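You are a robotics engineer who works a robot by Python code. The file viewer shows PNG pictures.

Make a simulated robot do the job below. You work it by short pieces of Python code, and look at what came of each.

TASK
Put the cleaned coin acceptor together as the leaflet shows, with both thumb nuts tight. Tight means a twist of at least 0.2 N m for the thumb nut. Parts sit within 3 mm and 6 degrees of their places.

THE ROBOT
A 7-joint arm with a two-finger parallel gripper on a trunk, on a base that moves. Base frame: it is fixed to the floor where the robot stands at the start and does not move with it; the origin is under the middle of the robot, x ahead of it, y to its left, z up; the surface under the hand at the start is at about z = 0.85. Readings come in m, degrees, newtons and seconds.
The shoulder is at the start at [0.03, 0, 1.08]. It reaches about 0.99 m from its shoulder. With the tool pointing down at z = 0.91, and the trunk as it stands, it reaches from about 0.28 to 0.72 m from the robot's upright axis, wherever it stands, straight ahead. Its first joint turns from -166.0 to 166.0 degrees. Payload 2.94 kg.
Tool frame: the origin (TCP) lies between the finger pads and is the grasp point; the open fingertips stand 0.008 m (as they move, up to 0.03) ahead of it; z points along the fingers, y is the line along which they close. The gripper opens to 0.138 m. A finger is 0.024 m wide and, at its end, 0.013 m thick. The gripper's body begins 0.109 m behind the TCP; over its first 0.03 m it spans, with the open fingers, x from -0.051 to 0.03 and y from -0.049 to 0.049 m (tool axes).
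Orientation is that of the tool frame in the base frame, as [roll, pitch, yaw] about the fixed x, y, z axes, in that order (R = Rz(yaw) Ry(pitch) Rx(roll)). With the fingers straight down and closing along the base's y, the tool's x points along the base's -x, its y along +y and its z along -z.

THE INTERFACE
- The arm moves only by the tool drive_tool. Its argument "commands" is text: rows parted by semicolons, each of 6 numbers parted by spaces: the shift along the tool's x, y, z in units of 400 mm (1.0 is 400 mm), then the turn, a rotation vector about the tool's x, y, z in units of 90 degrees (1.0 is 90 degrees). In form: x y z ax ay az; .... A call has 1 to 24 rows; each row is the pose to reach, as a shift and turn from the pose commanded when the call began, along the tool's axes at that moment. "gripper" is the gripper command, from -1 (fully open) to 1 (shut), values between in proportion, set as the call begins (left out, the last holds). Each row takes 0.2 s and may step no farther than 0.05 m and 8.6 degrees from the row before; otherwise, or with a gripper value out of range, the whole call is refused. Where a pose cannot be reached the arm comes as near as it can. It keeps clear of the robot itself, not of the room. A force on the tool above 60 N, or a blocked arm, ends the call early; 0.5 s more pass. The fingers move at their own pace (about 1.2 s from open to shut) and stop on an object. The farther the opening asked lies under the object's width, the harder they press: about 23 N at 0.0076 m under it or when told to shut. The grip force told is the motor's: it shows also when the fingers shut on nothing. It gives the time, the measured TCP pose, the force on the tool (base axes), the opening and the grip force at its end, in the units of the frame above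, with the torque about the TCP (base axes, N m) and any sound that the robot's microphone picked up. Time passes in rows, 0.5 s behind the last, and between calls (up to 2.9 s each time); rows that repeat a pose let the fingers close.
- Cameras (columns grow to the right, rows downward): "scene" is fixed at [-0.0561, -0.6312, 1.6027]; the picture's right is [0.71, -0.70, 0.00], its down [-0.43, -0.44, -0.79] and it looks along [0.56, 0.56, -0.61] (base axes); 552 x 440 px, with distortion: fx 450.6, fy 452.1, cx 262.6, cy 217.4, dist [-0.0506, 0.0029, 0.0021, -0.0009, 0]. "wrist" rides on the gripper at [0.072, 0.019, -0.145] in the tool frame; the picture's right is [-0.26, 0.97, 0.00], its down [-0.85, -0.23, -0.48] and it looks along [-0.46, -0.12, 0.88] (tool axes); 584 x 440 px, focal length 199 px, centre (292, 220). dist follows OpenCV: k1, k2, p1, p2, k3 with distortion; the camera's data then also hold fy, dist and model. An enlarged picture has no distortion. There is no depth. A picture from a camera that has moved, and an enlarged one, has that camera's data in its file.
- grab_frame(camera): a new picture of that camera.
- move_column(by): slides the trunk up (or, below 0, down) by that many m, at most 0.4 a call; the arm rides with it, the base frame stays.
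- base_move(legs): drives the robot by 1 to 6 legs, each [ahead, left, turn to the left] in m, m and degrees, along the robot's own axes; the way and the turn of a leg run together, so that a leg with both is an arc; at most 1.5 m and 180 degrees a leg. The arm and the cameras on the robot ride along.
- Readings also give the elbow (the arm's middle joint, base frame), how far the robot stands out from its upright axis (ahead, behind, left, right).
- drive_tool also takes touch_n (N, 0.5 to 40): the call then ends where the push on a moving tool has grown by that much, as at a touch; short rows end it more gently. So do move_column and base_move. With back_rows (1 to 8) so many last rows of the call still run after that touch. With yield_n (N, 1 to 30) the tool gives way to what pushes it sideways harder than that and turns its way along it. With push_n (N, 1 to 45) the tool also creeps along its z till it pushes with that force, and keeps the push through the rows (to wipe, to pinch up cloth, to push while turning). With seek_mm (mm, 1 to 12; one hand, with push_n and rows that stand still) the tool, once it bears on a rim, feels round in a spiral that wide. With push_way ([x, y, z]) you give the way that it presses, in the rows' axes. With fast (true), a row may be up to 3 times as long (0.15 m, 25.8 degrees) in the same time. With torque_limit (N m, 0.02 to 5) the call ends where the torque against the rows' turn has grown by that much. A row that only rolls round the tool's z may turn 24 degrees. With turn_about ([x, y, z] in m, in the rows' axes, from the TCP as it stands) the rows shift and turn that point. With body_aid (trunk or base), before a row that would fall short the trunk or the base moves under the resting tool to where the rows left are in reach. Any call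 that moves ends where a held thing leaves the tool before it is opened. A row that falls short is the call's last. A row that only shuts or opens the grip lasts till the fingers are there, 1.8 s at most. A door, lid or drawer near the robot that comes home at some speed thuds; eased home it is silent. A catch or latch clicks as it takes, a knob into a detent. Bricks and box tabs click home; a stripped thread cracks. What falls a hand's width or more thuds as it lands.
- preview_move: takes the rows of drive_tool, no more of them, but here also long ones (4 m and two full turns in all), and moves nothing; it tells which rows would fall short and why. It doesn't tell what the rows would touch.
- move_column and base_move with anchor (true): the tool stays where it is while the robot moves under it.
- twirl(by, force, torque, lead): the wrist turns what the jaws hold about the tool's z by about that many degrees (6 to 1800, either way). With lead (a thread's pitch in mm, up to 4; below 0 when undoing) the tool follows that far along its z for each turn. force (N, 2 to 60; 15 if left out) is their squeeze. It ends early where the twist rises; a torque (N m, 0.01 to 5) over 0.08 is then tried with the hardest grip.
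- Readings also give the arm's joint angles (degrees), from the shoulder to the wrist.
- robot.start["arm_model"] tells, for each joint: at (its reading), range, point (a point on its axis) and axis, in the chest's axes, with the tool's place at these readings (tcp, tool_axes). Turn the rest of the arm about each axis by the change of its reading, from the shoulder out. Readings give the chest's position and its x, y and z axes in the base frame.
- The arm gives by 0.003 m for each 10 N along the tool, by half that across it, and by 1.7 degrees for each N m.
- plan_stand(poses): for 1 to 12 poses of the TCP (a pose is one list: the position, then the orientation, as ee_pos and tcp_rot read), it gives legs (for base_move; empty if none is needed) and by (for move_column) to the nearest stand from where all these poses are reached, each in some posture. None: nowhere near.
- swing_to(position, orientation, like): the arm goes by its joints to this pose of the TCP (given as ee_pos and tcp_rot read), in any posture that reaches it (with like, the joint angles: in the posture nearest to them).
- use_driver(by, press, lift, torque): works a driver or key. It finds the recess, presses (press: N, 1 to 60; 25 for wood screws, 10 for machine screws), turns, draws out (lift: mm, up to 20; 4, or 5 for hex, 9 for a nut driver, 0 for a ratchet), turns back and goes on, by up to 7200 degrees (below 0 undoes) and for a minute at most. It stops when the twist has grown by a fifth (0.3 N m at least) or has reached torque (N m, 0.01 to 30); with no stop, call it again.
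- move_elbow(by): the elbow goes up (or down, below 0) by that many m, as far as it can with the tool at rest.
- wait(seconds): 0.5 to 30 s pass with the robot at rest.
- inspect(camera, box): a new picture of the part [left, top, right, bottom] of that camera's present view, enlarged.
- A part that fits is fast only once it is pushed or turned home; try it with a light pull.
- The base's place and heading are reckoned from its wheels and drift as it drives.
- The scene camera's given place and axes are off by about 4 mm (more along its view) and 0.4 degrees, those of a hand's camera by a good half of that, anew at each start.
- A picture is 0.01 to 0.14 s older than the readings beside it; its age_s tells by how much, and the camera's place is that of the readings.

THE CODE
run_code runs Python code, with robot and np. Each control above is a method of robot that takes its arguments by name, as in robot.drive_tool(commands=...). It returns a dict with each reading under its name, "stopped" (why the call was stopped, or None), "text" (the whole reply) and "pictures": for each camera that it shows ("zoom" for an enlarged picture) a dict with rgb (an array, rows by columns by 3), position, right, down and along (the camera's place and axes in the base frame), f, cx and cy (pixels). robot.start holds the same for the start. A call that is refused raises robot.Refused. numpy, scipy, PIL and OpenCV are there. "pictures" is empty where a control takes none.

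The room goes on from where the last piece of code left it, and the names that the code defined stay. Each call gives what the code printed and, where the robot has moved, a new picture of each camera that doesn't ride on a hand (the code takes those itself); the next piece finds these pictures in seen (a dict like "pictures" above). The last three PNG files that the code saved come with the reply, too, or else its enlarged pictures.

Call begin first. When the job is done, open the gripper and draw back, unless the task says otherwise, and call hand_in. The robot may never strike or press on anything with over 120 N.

Request:
begin()

```text
The code runs in /workdir/runs/start0.
time: 0.0
ee_pos: [0.4335, -0.0058, 1.1346]
tcp_rot: [-180.0, -0.1, 179.9]
wrist_force: [-1.2, -0.1, 0.1]
torque: [-0.01, 0.01, 0.01]
gripper_width: 0.1379
grip_force: 0.1
joint angles: [-7.6, 2.9, -8.7, 97.8, 0.5, 79.3, -1.1]
elbow: [0.0801, 0.0011, 1.4381]
trunk travel left (down, up): [-0.3, 0.154]
robot x, y, heading: [0.0012, -0.0018, -0.1]
stands out: [0.483, 0.283, 0.283, 0.283]
chest position: [0.0001, 0.0004, 1.08]
chest axes: [[1.0, 0.0, 0.0], [0.0, 1.0, 0.0], [0.0, 0.0, 1.0]]
at 0 s; pictures: scene
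```

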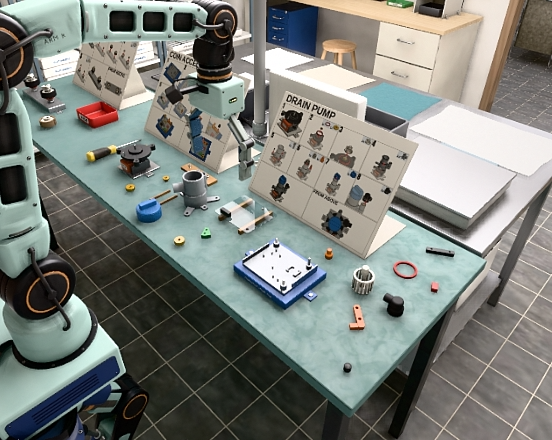

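```python
from PIL import Image
import cv2, json
print(robot.start.keys())
print(robot.start['arm_model'])
def save(p,name,scale=1):
    im=Image.fromarray(p['rgb'])
    if scale!=1: im=im.resize((int(im.width*scale),int(im.height*scale)),Image.LANCZOS)
    im.save(name)
r=robot.grab_frame(camera='wrist')
print(r['text'])
w=r['pictures']['wrist']
print({k:v for k,v in w.items() if k!='rgb'})
save(w,'w.png',2)
r=robot.inspect(camera='scene',box=[130,30,270,180])
print({k:v for k,v in r['pictures']['zoom'].items() if k!='rgb'}, r['pictures']['zoom']['rgb'].shape)
save(r['pictures']['zoom'],'z1.png')
r=robot.inspect(camera='scene',box=[110,140,350,330])
save(r['pictures']['zoom'],'z2.png')
```

```text
dict_keys(['stopped', 'text', 'time', 'ee_pos', 'tcp_rot', 'wrist_force', 'torque', 'gripper_width', 'grip_force', 'joint angles', 'elbow', 'trunk travel left (down, up)', 'robot x, y, heading', 'stands out', 'chest position', 'chest axes', 'pictures', 'arm_model'])
{'at': [-7.63, 2.91, -8.67, 97.82, 0.45, 79.29, -1.1], 'range': [[-164.0, 164.0], [-84.0, 118.0], [-147.0, 147.0], [2.0, 147.0], [-164.0, 164.0], [-115.0, 115.0], [-172.0, 172.0]], 'point': [[0.03, 0.0, -0.14], [0.03, 0.0, 0.0], [0.0354, 0.0007, 0.1079], [0.0823, 0.0018, 0.3578], [0.1986, -0.0002, 0.3706], [0.4325, -0.0047, 0.3265], [0.4325, -0.0047, 0.2565]], 'axis': [[0.0, 0.0, -1.0], [-0.1329, 0.9911, 0.0], [0.0503, 0.0067, 0.9987], [0.0178, 0.9998, -0.0076], [0.9824, -0.0189, -0.1856], [0.0193, 0.9998, 0.0001], [0.0001, 0.0001, -1.0]], 'slides': [False, False, False, False, False, False, False], 'tcp': [0.4325, -0.0046, 0.0545], 'tool_axes': [[-1.0, 0.0, -0.0001], [0.0, 1.0, 0.0001], [0.0001, 0.0001, -1.0]]}
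taken
{'position': array([0.3617, 0.0142, 1.2793]), 'right': array([2.617e-01, 9.652e-01, 6.000e-04]), 'down': array([ 0.8493, -0.2306,  0.4749]), 'along': array([ 0.4585, -0.1238, -0.88  ]), 'f': 198.7, 'cx': 292.0, 'cy': 220.0, 'age_s': 0.103}
{'position': array([-0.0561, -0.6312,  1.6027]), 'right': array([ 0.7126, -0.7015,  0.    ]), 'down': array([-0.4287, -0.4355, -0.7915]), 'along': array([ 0.5553,  0.5641, -0.6112]), 'f': 1309.5, 'cx': 460.3, 'cy': 551.3, 'age_s': 0.119} (443, 552, 3)
at 0 s; pictures: w.png, z1.png, z2.png
```

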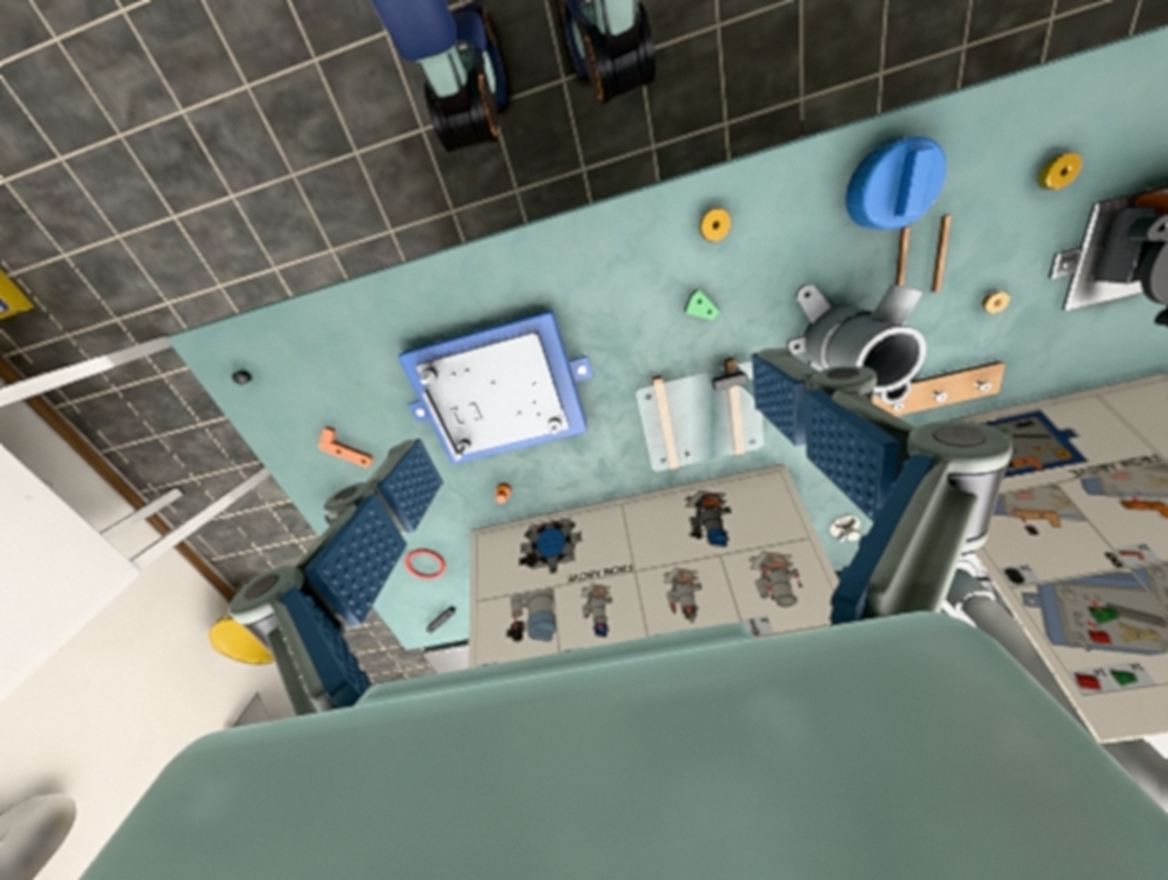

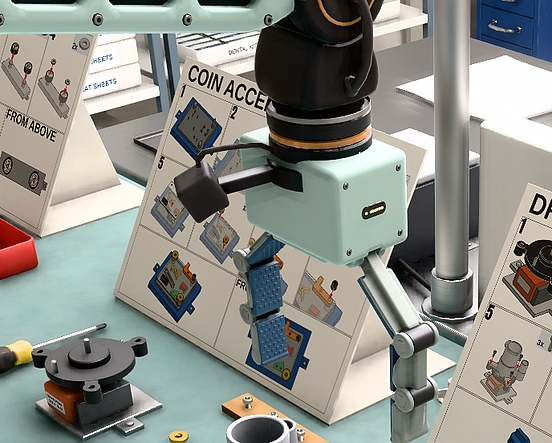

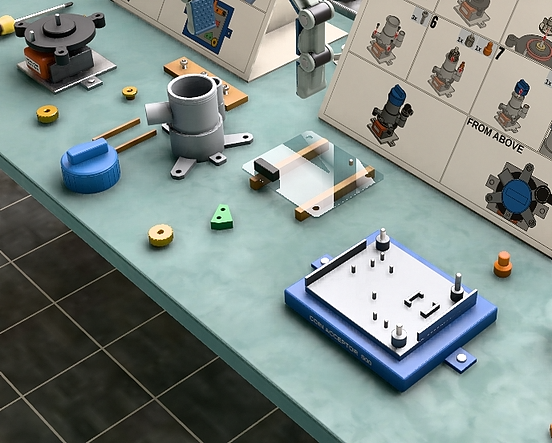

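```python
from scipy.spatial.transform import Rotation as Rot, Slerp
import math
S={}
def upd(r):
    for k in ['ee_pos','tcp_rot','wrist_force','torque','gripper_width','grip_force','joint angles','elbow','time']:
        if k in r: S[k]=r[k]
    return r
upd(robot.start)
def Rm(rpy): return Rot.from_euler('xyz',rpy,degrees=True).as_matrix()
def rpy(R): return Rot.from_matrix(R).as_euler('xyz',degrees=True)
CMD={'p':np.array(S['ee_pos'],float),'R':Rm(S['tcp_rot'])}
def sync():
    CMD['p']=np.array(S['ee_pos'],float); CMD['R']=Rm(S['tcp_rot'])
def Rdown(yaw=0,tilt=0):
    # yaw: turn about base z from the start orientation; tilt: about tool y
    return Rot.from_euler('z',yaw,degrees=True).as_matrix()@np.diag([-1.,1,-1])@Rot.from_euler('y',tilt,degrees=True).as_matrix()
def brief(r):
    print('t',r.get('time'),'pos',r.get('ee_pos'),'rot',r.get('tcp_rot'),'F',r.get('wrist_force'),'T',r.get('torque'),'w',r.get('gripper_width'),'gf',r.get('grip_force'),'stop',r.get('stopped'))
def rows_for(poses):
    out=[]
    for p,R in poses:
        d=CMD['R'].T@(np.array(p)-CMD['p'])/0.4
        a=Rot.from_matrix(CMD['R'].T@R).as_rotvec(degrees=True)/90
        out.append(' '.join('%.6f'%v for v in list(d)+list(a)))
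    return '; '.join(out)
def interp(p0,R0,p1,R1,step=0.03,astep=7,nmin=1):
    rv=Rot.from_matrix(R0.T@R1).as_rotvec()
    n=max(nmin,int(np.ceil(np.linalg.norm(p1-p0)/step)),int(np.ceil(np.degrees(np.linalg.norm(rv))/astep)))
    return [(p0+(p1-p0)*i/n, R0@Rot.from_rotvec(rv*i/n).as_matrix()) for i in range(1,n+1)]
def go(p=None,R=None,step=0.03,astep=7,hold=0,quiet=False,**kw):
    p=CMD['p'].copy() if p is None else np.array(p,float)
    R=CMD['R'].copy() if R is None else R
    P=interp(CMD['p'],CMD['R'],p,R,step,astep)+[(p,R)]*hold
    while P:
        ch=P[:24]; P=P[24:]
        r=upd(robot.drive_tool(commands=rows_for(ch),**kw))
        if r['stopped']:
            sync(); print('STOPPED:',r['stopped']); break
        CMD['p'],CMD['R']=np.array(ch[-1][0]),ch[-1][1]
    if not quiet: brief(r)
    return r
r=go([0.36,-0.22,1.2],Rdown(0))
print(r['text'])
r=robot.inspect(camera='scene',box=[135,40,255,180])
save(r['pictures']['zoom'],'z1.png',2)
```

```text
t 2.0 pos [0.3586, -0.2188, 1.1981] rot [179.7, 0.1, -179.9] F [-0.4, 0.2, 0.1] T [0.01, 0.0, 0.04] w 0.1379 gf 0.1 stop None
time: 2.0
ee_pos: [0.3586, -0.2188, 1.1981]
tcp_rot: [179.7, 0.1, -179.9]
wrist_force: [-0.4, 0.2, 0.1]
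torque: [0.01, 0.0, 0.04]
gripper_width: 0.1379
grip_force: 0.1
joint angles: [9.9, 1.9, -24.9, 88.5, 1.1, 89.8, -34.8]
elbow: [0.0715, -0.0197, 1.4406]
joints allow a turn about the tool's z of: [200.0, -130.0]
trunk travel left (down, up): [-0.3, 0.154]
robot x, y, heading: [0.0012, -0.0018, -0.1]
stands out: [0.409, 0.283, 0.283, 0.313]
chest position: [0.0001, 0.0004, 1.08]
chest axes: [[1.0, 0.0, 0.0], [0.0, 1.0, -0.0001], [0.0, 0.0001, 1.0]]
at 2 s; pictures: scene, z1.png
```

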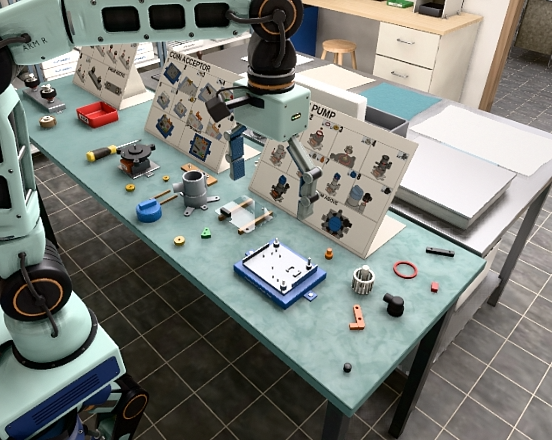

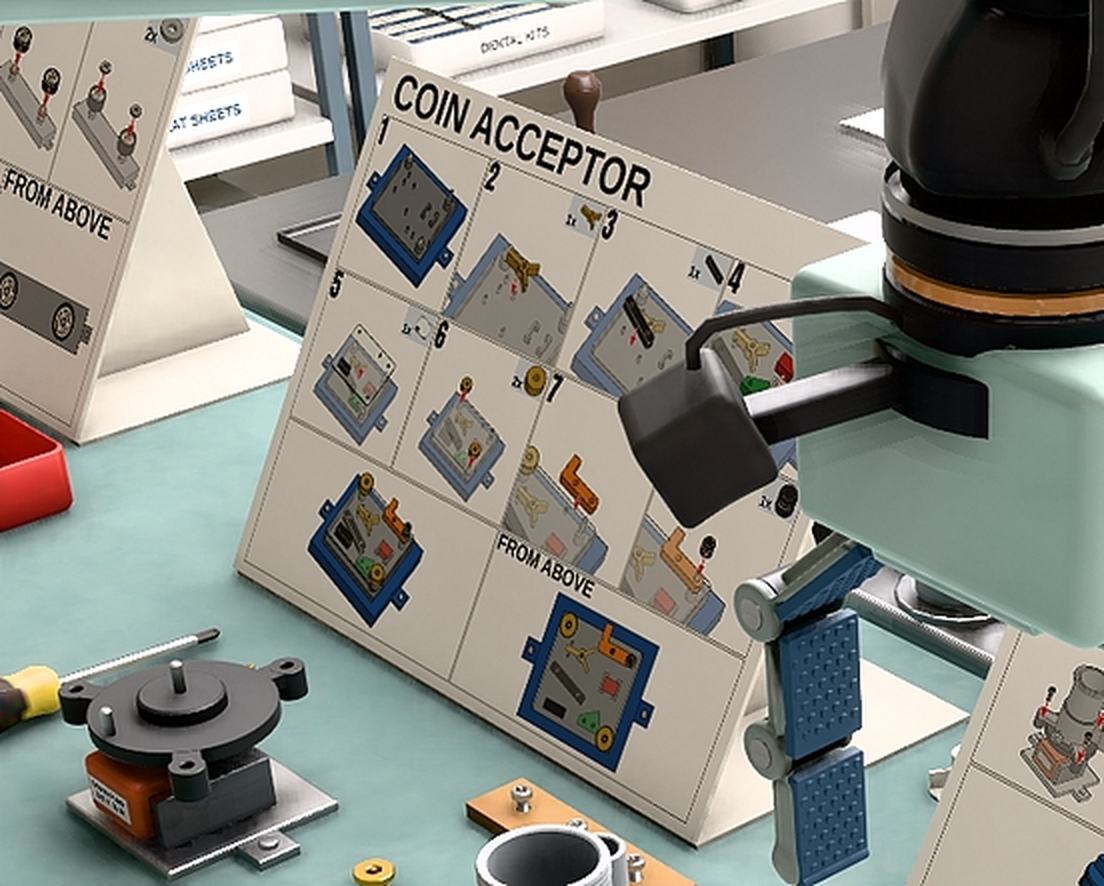

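```python
def ray(p,u,v):
    x=(u-p['cx'])/p['f']; y=(v-p['cy'])/p.get('fy',p['f'])
    if 'dist' in p and p['dist'] is not None and np.any(p['dist']):
        K=np.array([[p['f'],0,p['cx']],[0,p.get('fy',p['f']),p['cy']],[0,0,1.]])
        x,y=cv2.undistortPoints(np.array([[[u,v]]],float),K,np.array(p['dist'],float))[0,0]
    d=np.array(p['along'])+x*np.array(p['right'])+y*np.array(p['down'])
    return np.array(p['position']),d/np.linalg.norm(d)
def onz(p,u,v,z):
    o,d=ray(p,u,v); return o+d*(z-o[2])/d[2]
def proj(p,X):
    X=np.array(X,float)-np.array(p['position'])
    x=X@np.array(p['right']);y=X@np.array(p['down']);z=X@np.array(p['along'])
    x=x/z;y=y/z
    if 'dist' in p and p['dist'] is not None and np.any(p['dist']):
        k1,k2,p1,p2,k3=p['dist']; r2=x*x+y*y; s=1+k1*r2+k2*r2**2+k3*r2**3
        x,y=x*s+2*p1*x*y+p2*(r2+2*x*x), y*s+p1*(r2+2*y*y)+2*p2*x*y
    return np.stack([p['cx']+p['f']*x,p['cy']+p.get('fy',p['f'])*y],-1)
sc=seen['scene']
print({k:v for k,v in sc.items() if k!='rgb'})
for n,(u,v) in dict(leafL=(144,130),leafR=(218,176),body=(280,272),cover=(245,215),green=(206,235),nut1=(180,241),nut2=(130,188),nut3=(166,179),lever=(357,318),cap=(347,368),red=(435,288),bar=(440,252),drainL=(249,188),drainR=(366,260),cornerN=(350,415),cornerF=(487,268)).items():
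    print(n,onz(sc,u,v,0.85).round(3))
```

```text
{'position': array([-0.0561, -0.6312,  1.6027]), 'right': array([ 0.7126, -0.7015,  0.    ]), 'down': array([-0.4287, -0.4355, -0.7915]), 'along': array([ 0.5553,  0.5641, -0.6112]), 'f': 450.6, 'cx': 262.6, 'cy': 217.4, 'fy': 452.1, 'dist': array([-0.0506,  0.0029,  0.0021, -0.0009,  0.    ]), 'model': 'radial', 'age_s': 0.1}
leafL [0.685 0.743 0.85 ]
leafR [0.676 0.31  0.85 ]
body [ 0.509 -0.115  0.85 ]
cover [0.601 0.105 0.85 ]
green [0.47  0.114 0.85 ]
nut1 [0.408 0.142 0.85 ]
nut2 [0.446 0.445 0.85 ]
nut3 [0.551 0.41  0.85 ]
lever [ 0.526 -0.326  0.85 ]
cap [ 0.413 -0.386  0.85 ]
red [ 0.725 -0.401  0.85 ]
bar [ 0.846 -0.349  0.85 ]
drainL [0.699 0.194 0.85 ]
drainR [ 0.689 -0.235  0.85 ]
cornerN [ 0.341 -0.447  0.85 ]
cornerF [ 0.875 -0.459  0.85 ]
at 2 s; pictures: none, as the robot has not moved
```

```python
r=go([0.36,0.0,1.2],Rdown(0))
r=go([0.40,0.42,1.17],Rdown(15,-55))
print(r['joint angles'])
r=robot.grab_frame(camera='wrist'); w=r['pictures']['wrist']; save(w,'w.png',2)
```

```text
t 4.7 pos [0.3576, 0.0012, 1.1997] rot [-179.8, 0.0, -180.0] F [-0.5, -0.6, -0.1] T [0.02, 0.04, 0.0] w 0.1379 gf 0.1 stop None
t 11.0 pos [0.3978, 0.3978, 1.1741] rot [179.5, 52.1, -166.1] F [1.2, 0.6, 0.1] T [0.01, -0.04, 0.03] w 0.1379 gf 0.1 stop None
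[-164.2, -11.0, -91.5, 110.7, -69.2, 56.0, 91.1]
at 11 s; pictures: scene, w.png
```

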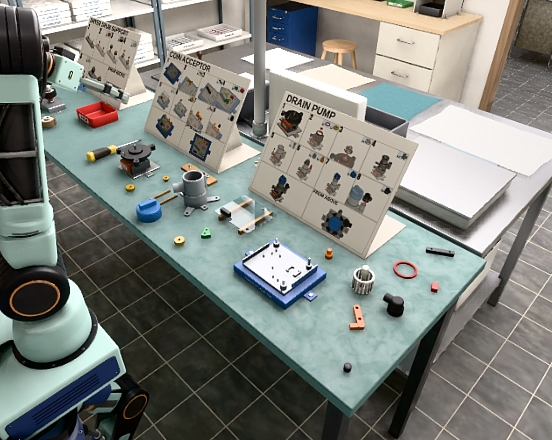

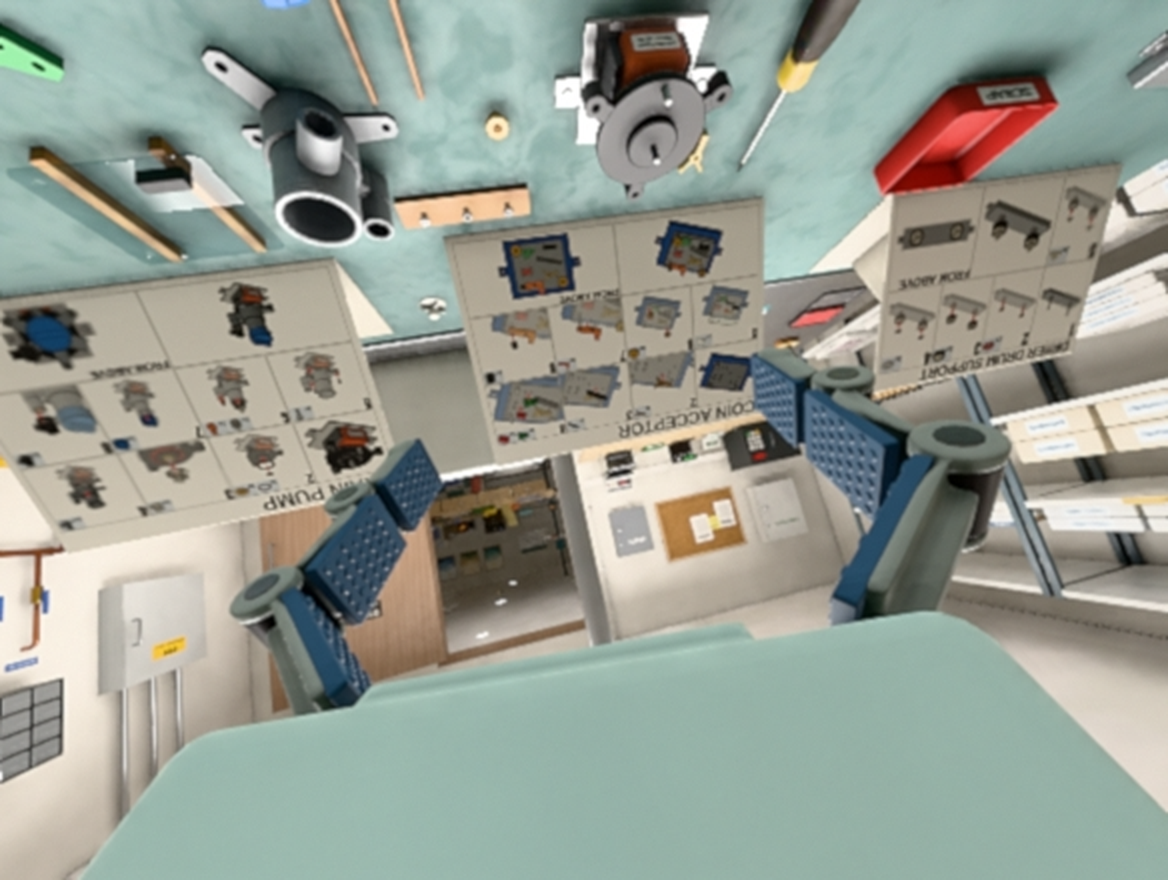

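```python
def zoom(cam,box,name=None,scale=1,rot=False):
    r=robot.inspect(camera=cam,box=[float(b) for b in box]); p=r['pictures']['zoom']
    if name:
        im=Image.fromarray(p['rgb'])
        if scale!=1: im=im.resize((int(im.width*scale),int(im.height*scale)),Image.LANCZOS)
        if rot: im=im.rotate(180)
        im.save(name)
    return p
p=zoom('wrist',[225,100,385,230],'z1.png',2,True); print(p['rgb'].shape,p['f'])
p=zoom('scene',[150,48,250,128],'z2.png',2); print(p['rgb'].shape,p['f'])
p=zoom('scene',[140,100,240,180],'z3.png',2)
```

```text
(440, 584, 3) 672.4
(443, 552, 3) 2444.2
at 11 s; pictures: z1.png, z2.png, z3.png
```

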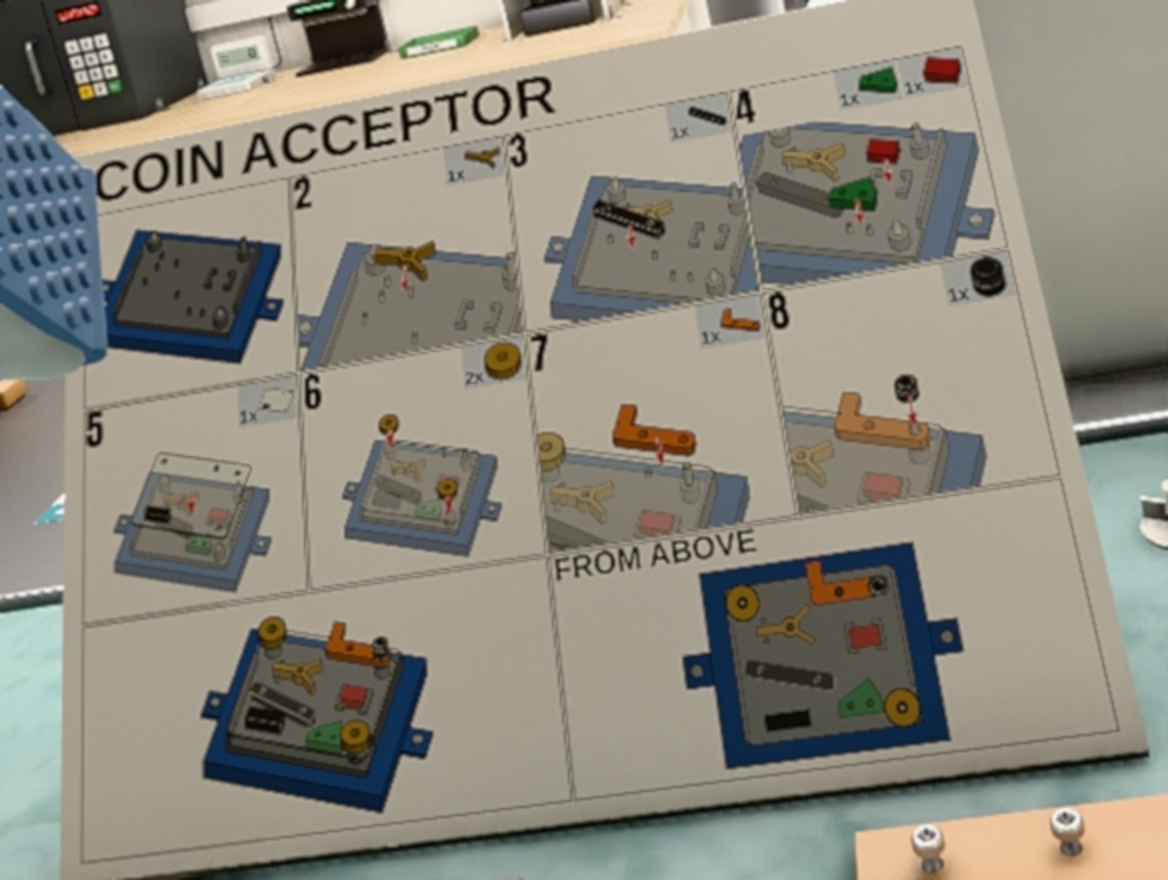

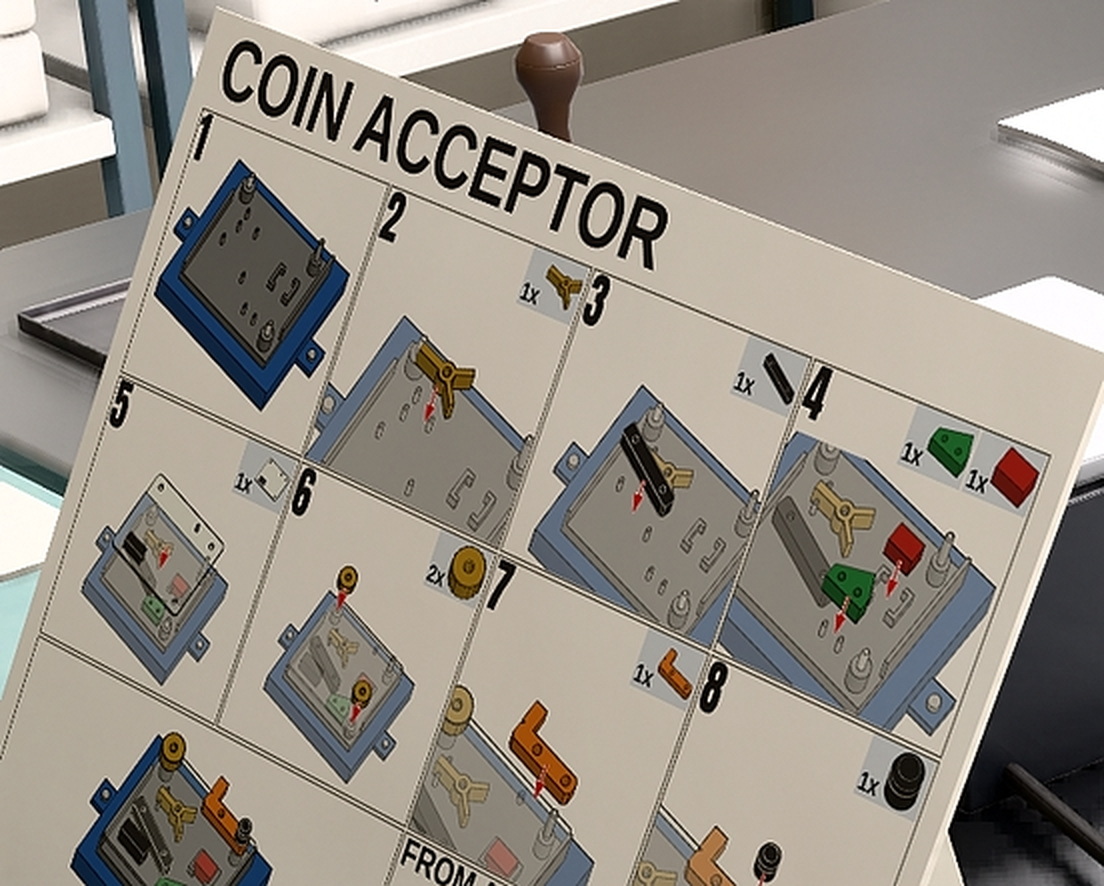

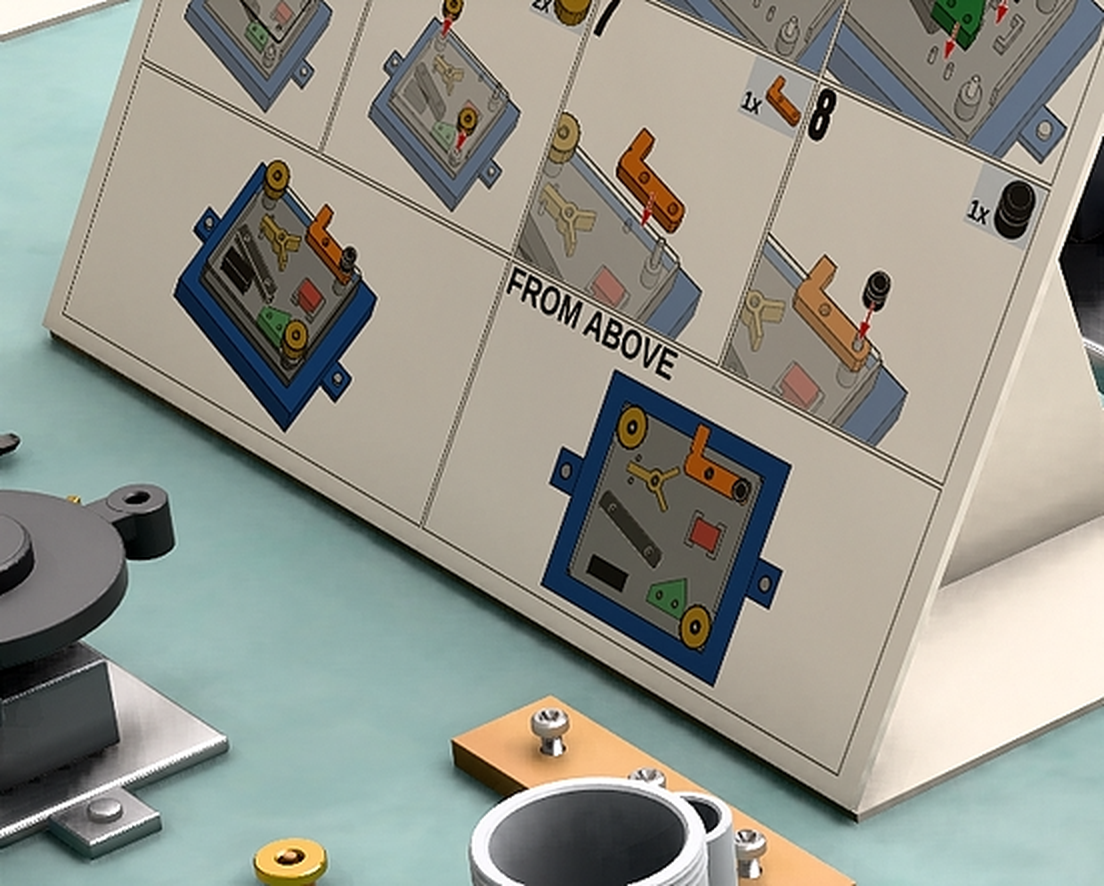

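```python
p=zoom('wrist',[240,112,300,157],'z1.png',2,True); print(p['rgb'].shape,p['f'])
p=zoom('scene',[180,130,220,165],'z2.png',2); print(p['rgb'].shape,p['f'])
p=zoom('wrist',[240,170,320,230],'z3.png',2,True)
```

```text
(440, 584, 3) 1933.6
(443, 552, 3) 5662.5
at 11 s; pictures: z1.png, z2.png, z3.png
```

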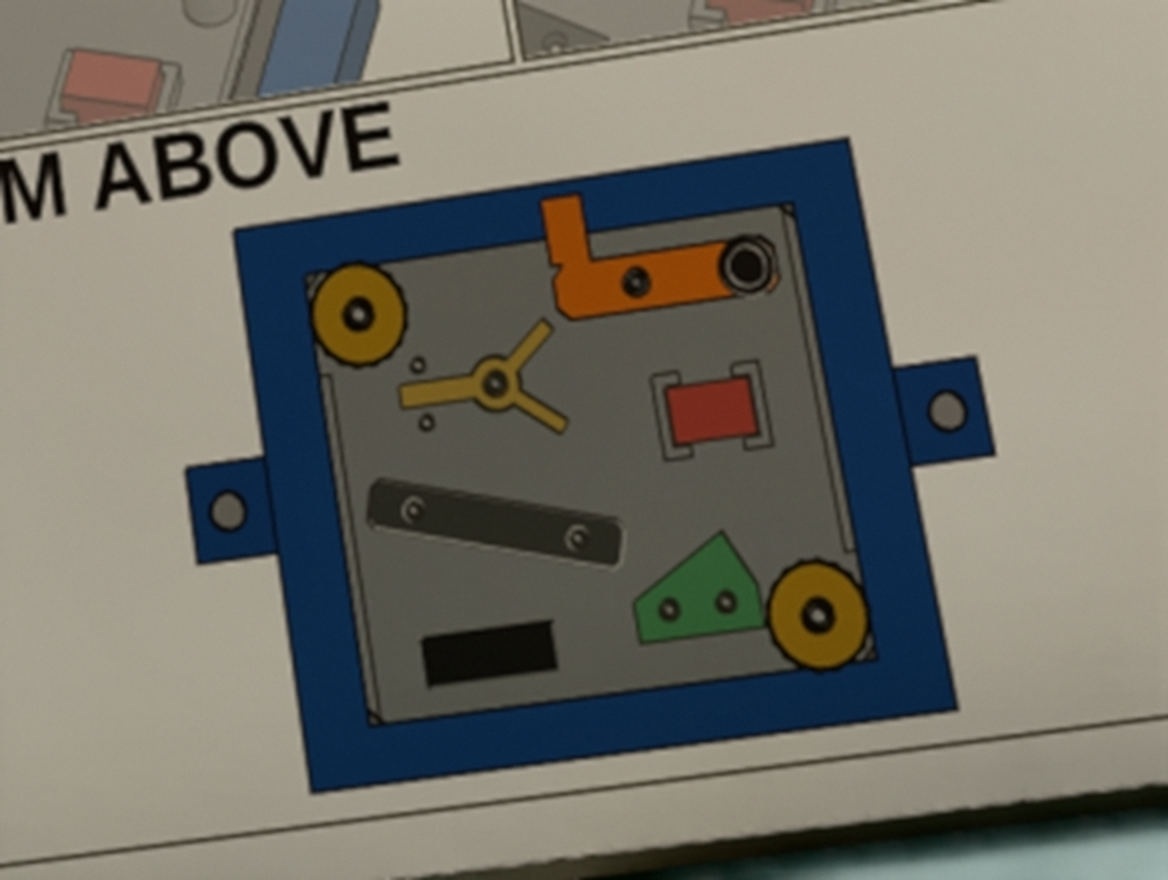

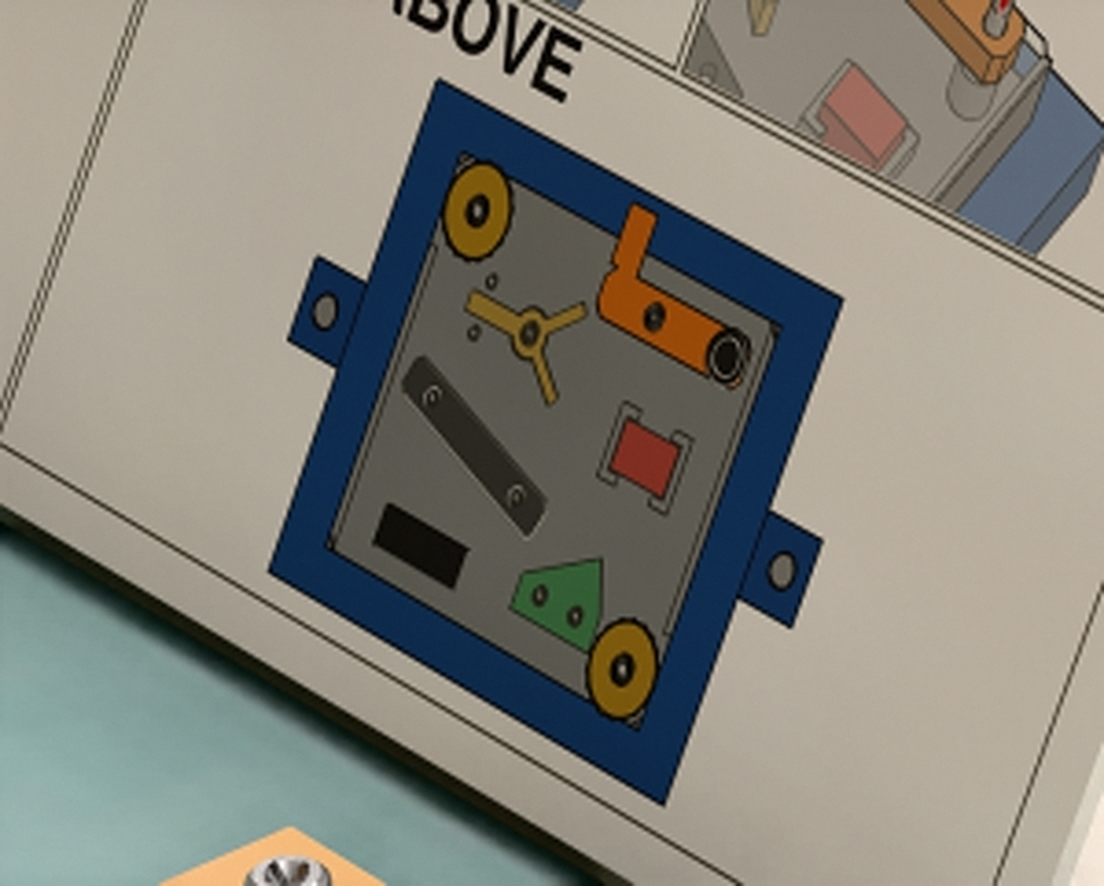

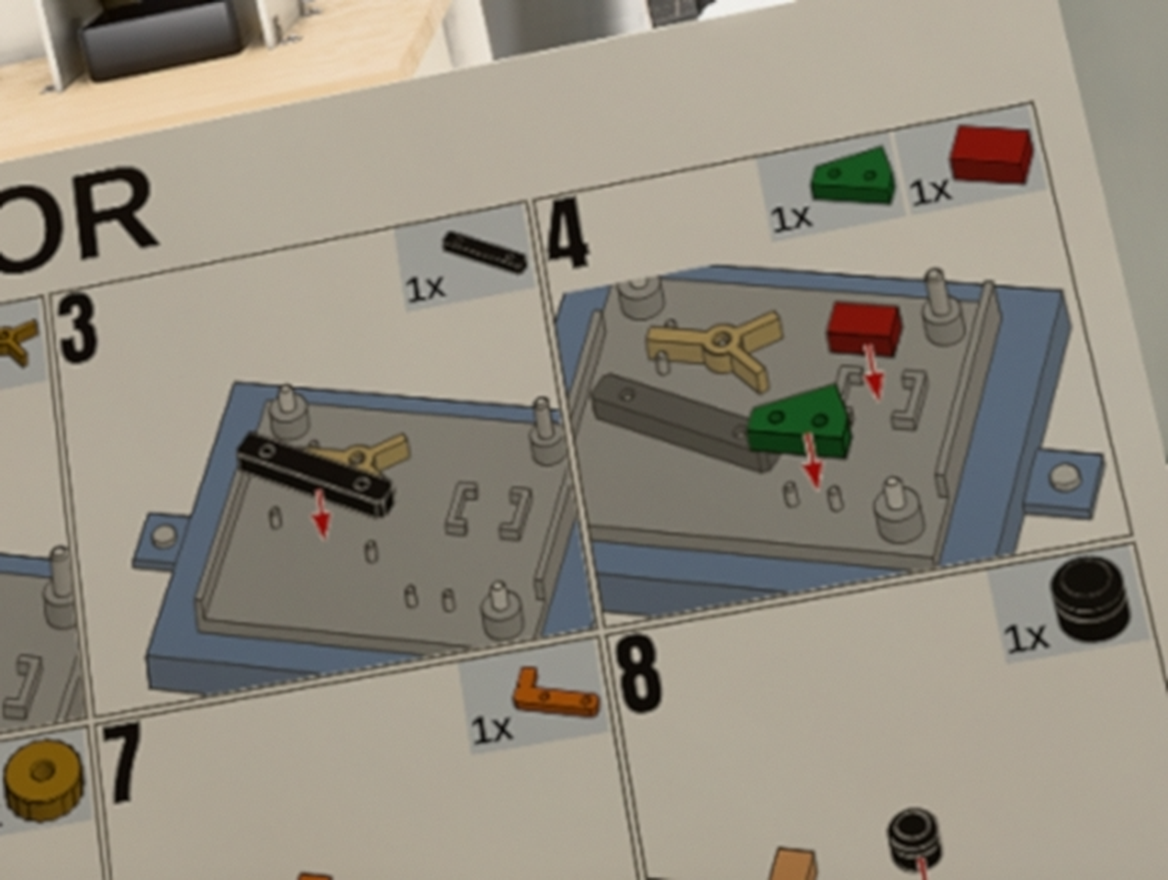

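```python
plan_pic=zoom('wrist',[245,112,305,157]); 
p=zoom('wrist',[236,145,306,197],'z1.png',2,True)
p=zoom('wrist',[310,135,380,187],'z2.png',2,True)
p=zoom('wrist',[315,103,375,148],'z3.png',2,True)
```

```text
at 11 s; pictures: z1.png, z2.png, z3.png
```

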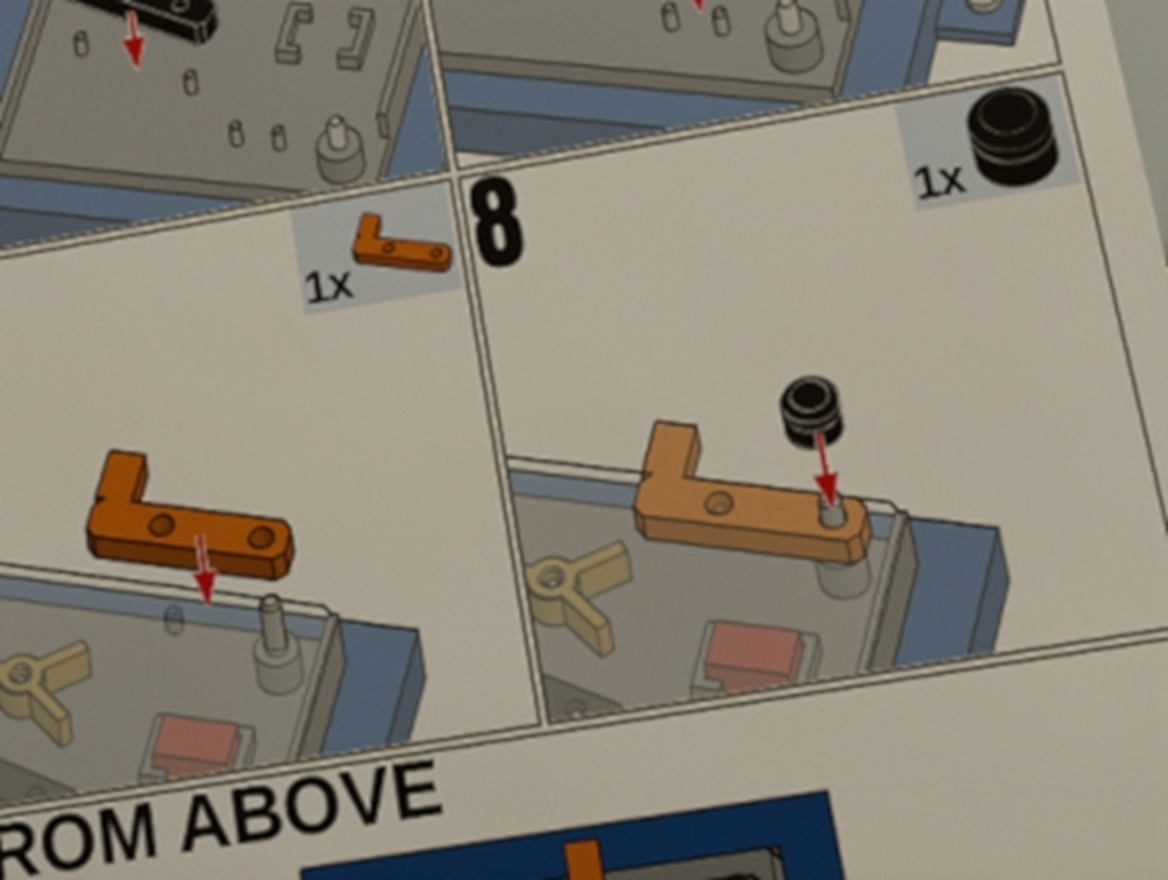

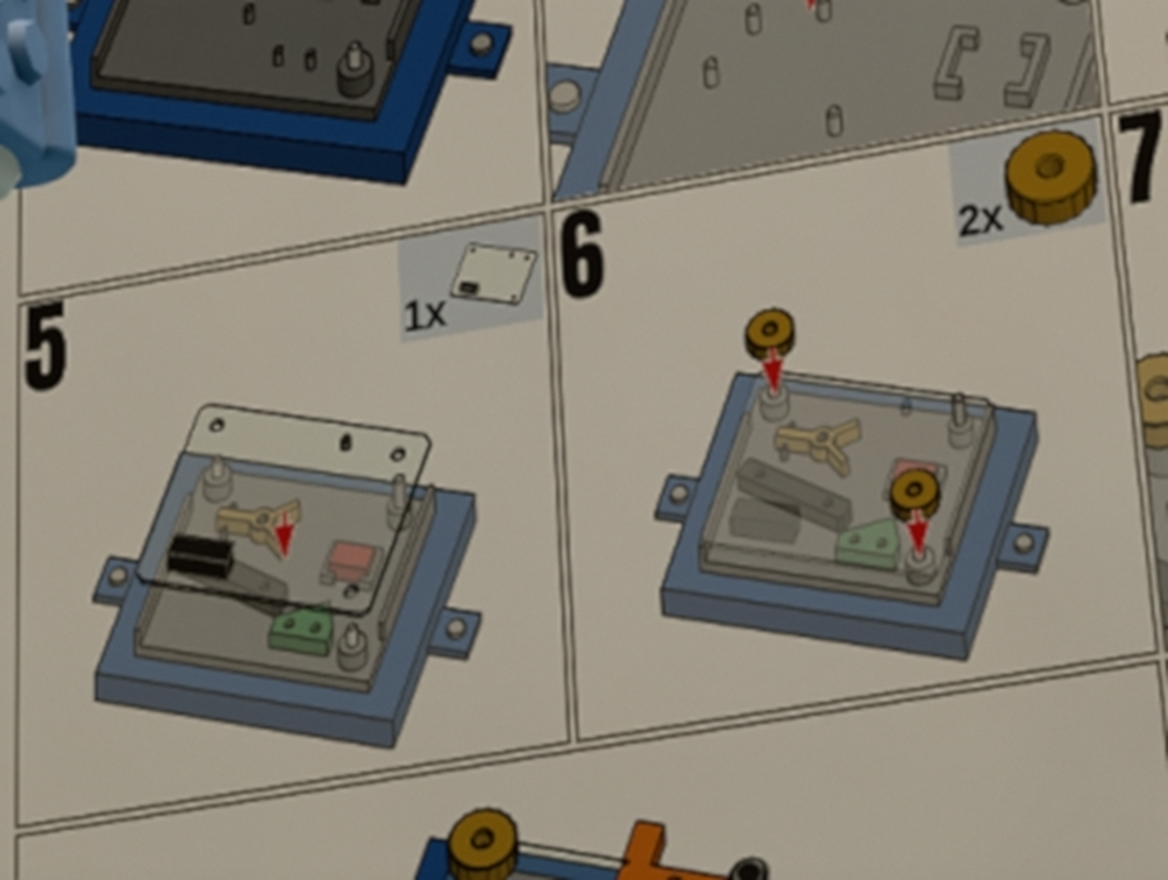

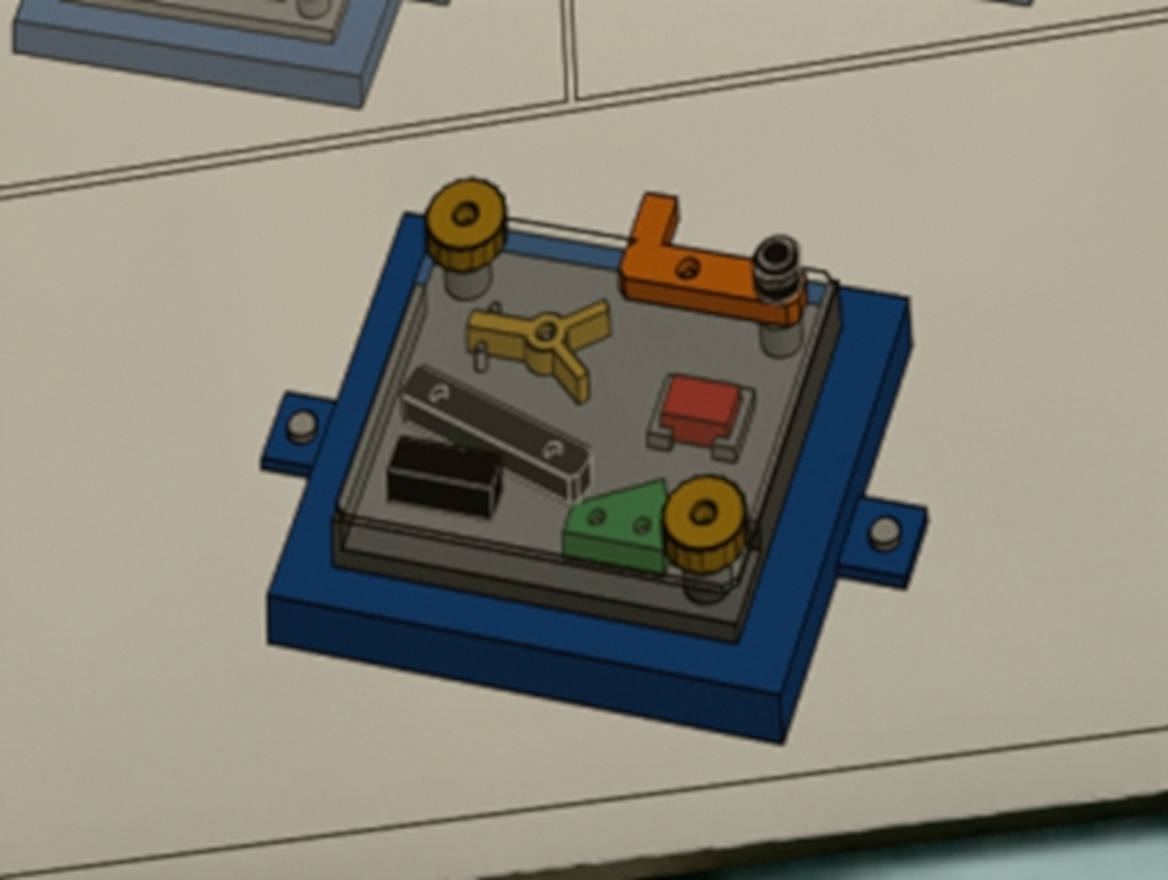

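```python
p=zoom('wrist',[230,0,390,120],'z1.png',2,True)
p=zoom('scene',[330,230,470,385],'z2.png',2)
p=zoom('scene',[10,70,200,222],'z3.png',2)
```

```text
at 11 s; pictures: z1.png, z2.png, z3.png
```

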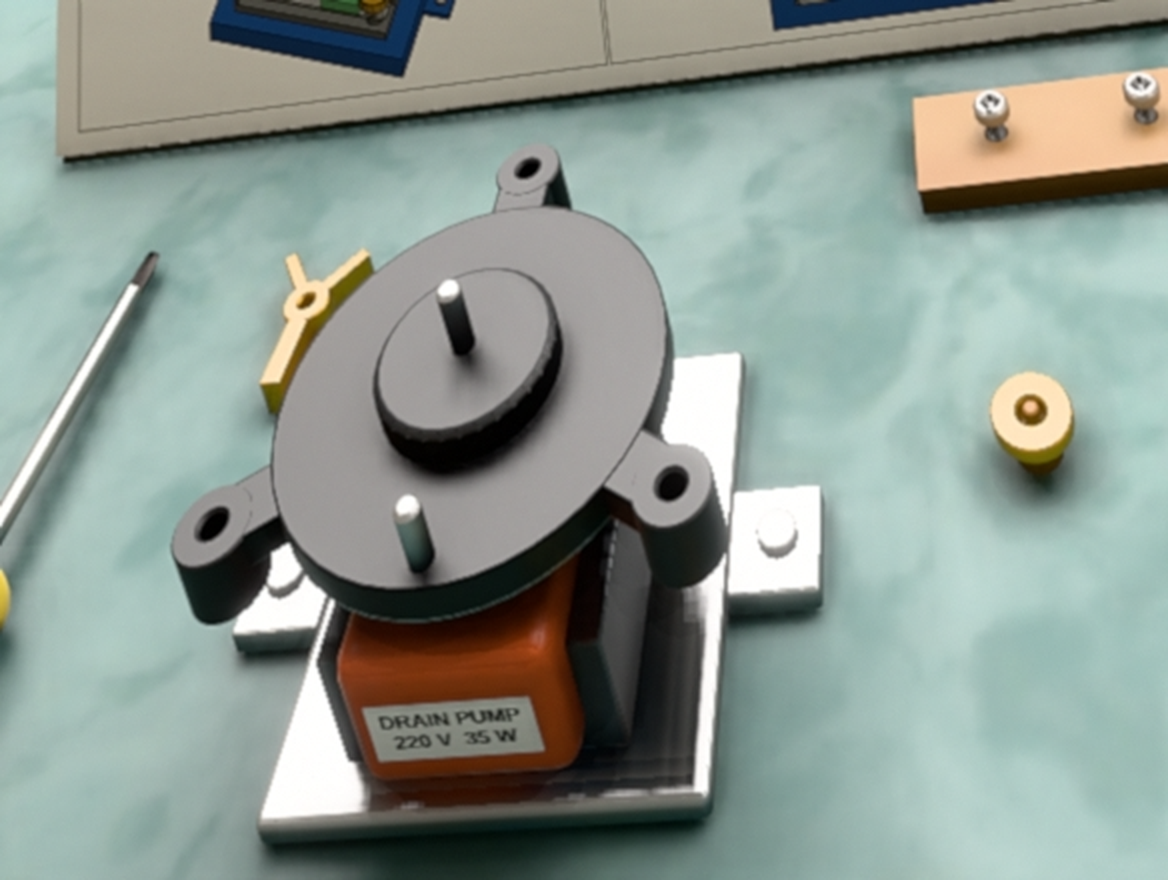

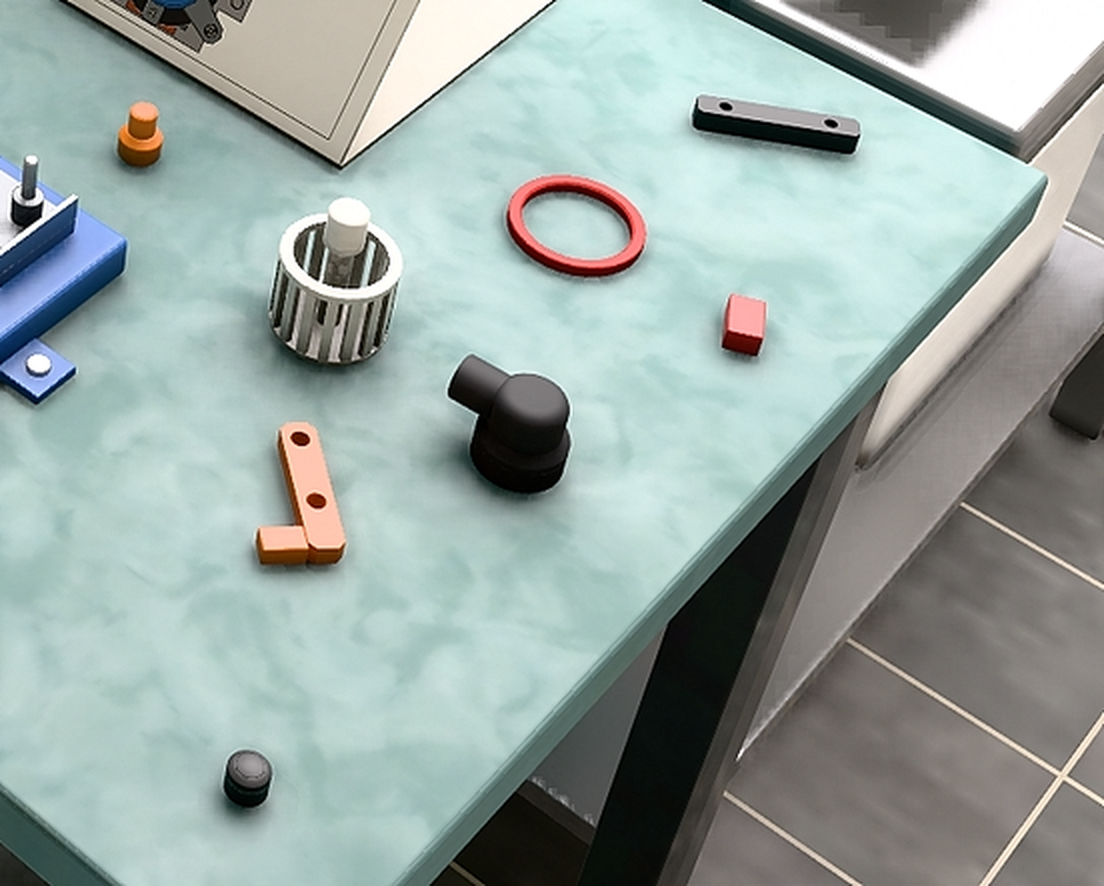

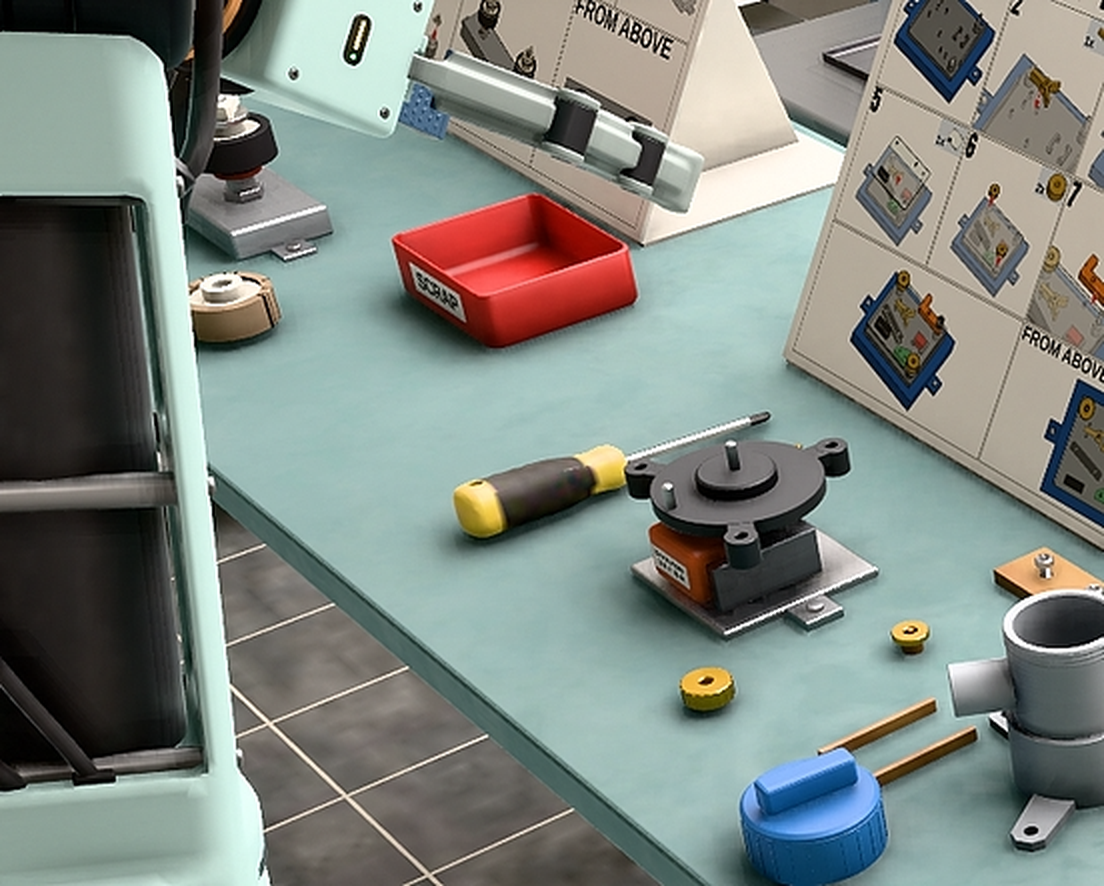

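```python
AM=robot.start['arm_model']
def fk(q,full=False):
    T=np.eye(4); pts=[]
    for i in range(7):
        a=np.array(AM['axis'][i]); a=a/np.linalg.norm(a); p=np.array(AM['point'][i])
        R=Rot.from_rotvec(a*np.radians(q[i]-AM['at'][i])).as_matrix()
        Ti=np.eye(4); Ti[:3,:3]=R; Ti[:3,3]=p-R@p
        pts.append((T@np.r_[p,1])[:3])
        T=T@Ti
    P=(T@np.r_[AM['tcp'],1])[:3]; R=T[:3,:3]@np.array(AM['tool_axes']).T
    return (P,R,pts) if full else (P,R)
print(fk(S['joint angles'])[0]+[0,0,1.08],S['ee_pos'],S['elbow'])
def swing(p,R,like=None):
    kw={} if like is None else {'like':[float(v) for v in like]}
    r=upd(robot.swing_to(position=[float(v) for v in p],orientation=[float(v) for v in rpy(R)],**kw))
    CMD['p']=np.array(p,float);CMD['R']=R
    if r['stopped']: sync()
    brief(r); print(r['joint angles']); return r
r=swing([0.38,0.2,1.2],Rdown(0),like=[-30,0,0,95,0,85,30])
print(r['text'])
```

```text
[0.39785932 0.396976   1.17435798] [0.3978, 0.3978, 1.1741] [0.1064, 0.0146, 1.4321]
t 16.3 pos [0.3804, 0.2006, 1.2006] rot [-179.9, 0.2, 179.9] F [0.1, 0.2, 0.0] T [0.01, 0.02, -0.02] w 0.1379 gf 0.0 stop None
[-42.2, 2.9, -12.9, 87.1, 0.5, 89.8, 29.2]
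time: 16.3
ee_pos: [0.3804, 0.2006, 1.2006]
tcp_rot: [-179.9, 0.2, 179.9]
wrist_force: [0.1, 0.2, 0.0]
torque: [0.01, 0.02, -0.02]
gripper_width: 0.1379
grip_force: 0.0
joint angles: [-42.2, 2.9, -12.9, 87.1, 0.5, 89.8, 29.2]
elbow: [0.073, 0.0303, 1.4389]
trunk travel left (down, up): [-0.3, 0.154]
robot x, y, heading: [0.0012, -0.0018, -0.1]
stands out: [0.43, 0.283, 0.293, 0.283]
chest position: [0.0001, 0.0004, 1.0799]
chest axes: [[1.0, 0.0, 0.0], [0.0, 1.0, 0.0], [0.0, 0.0, 1.0]]
at 16 s; pictures: scene
```

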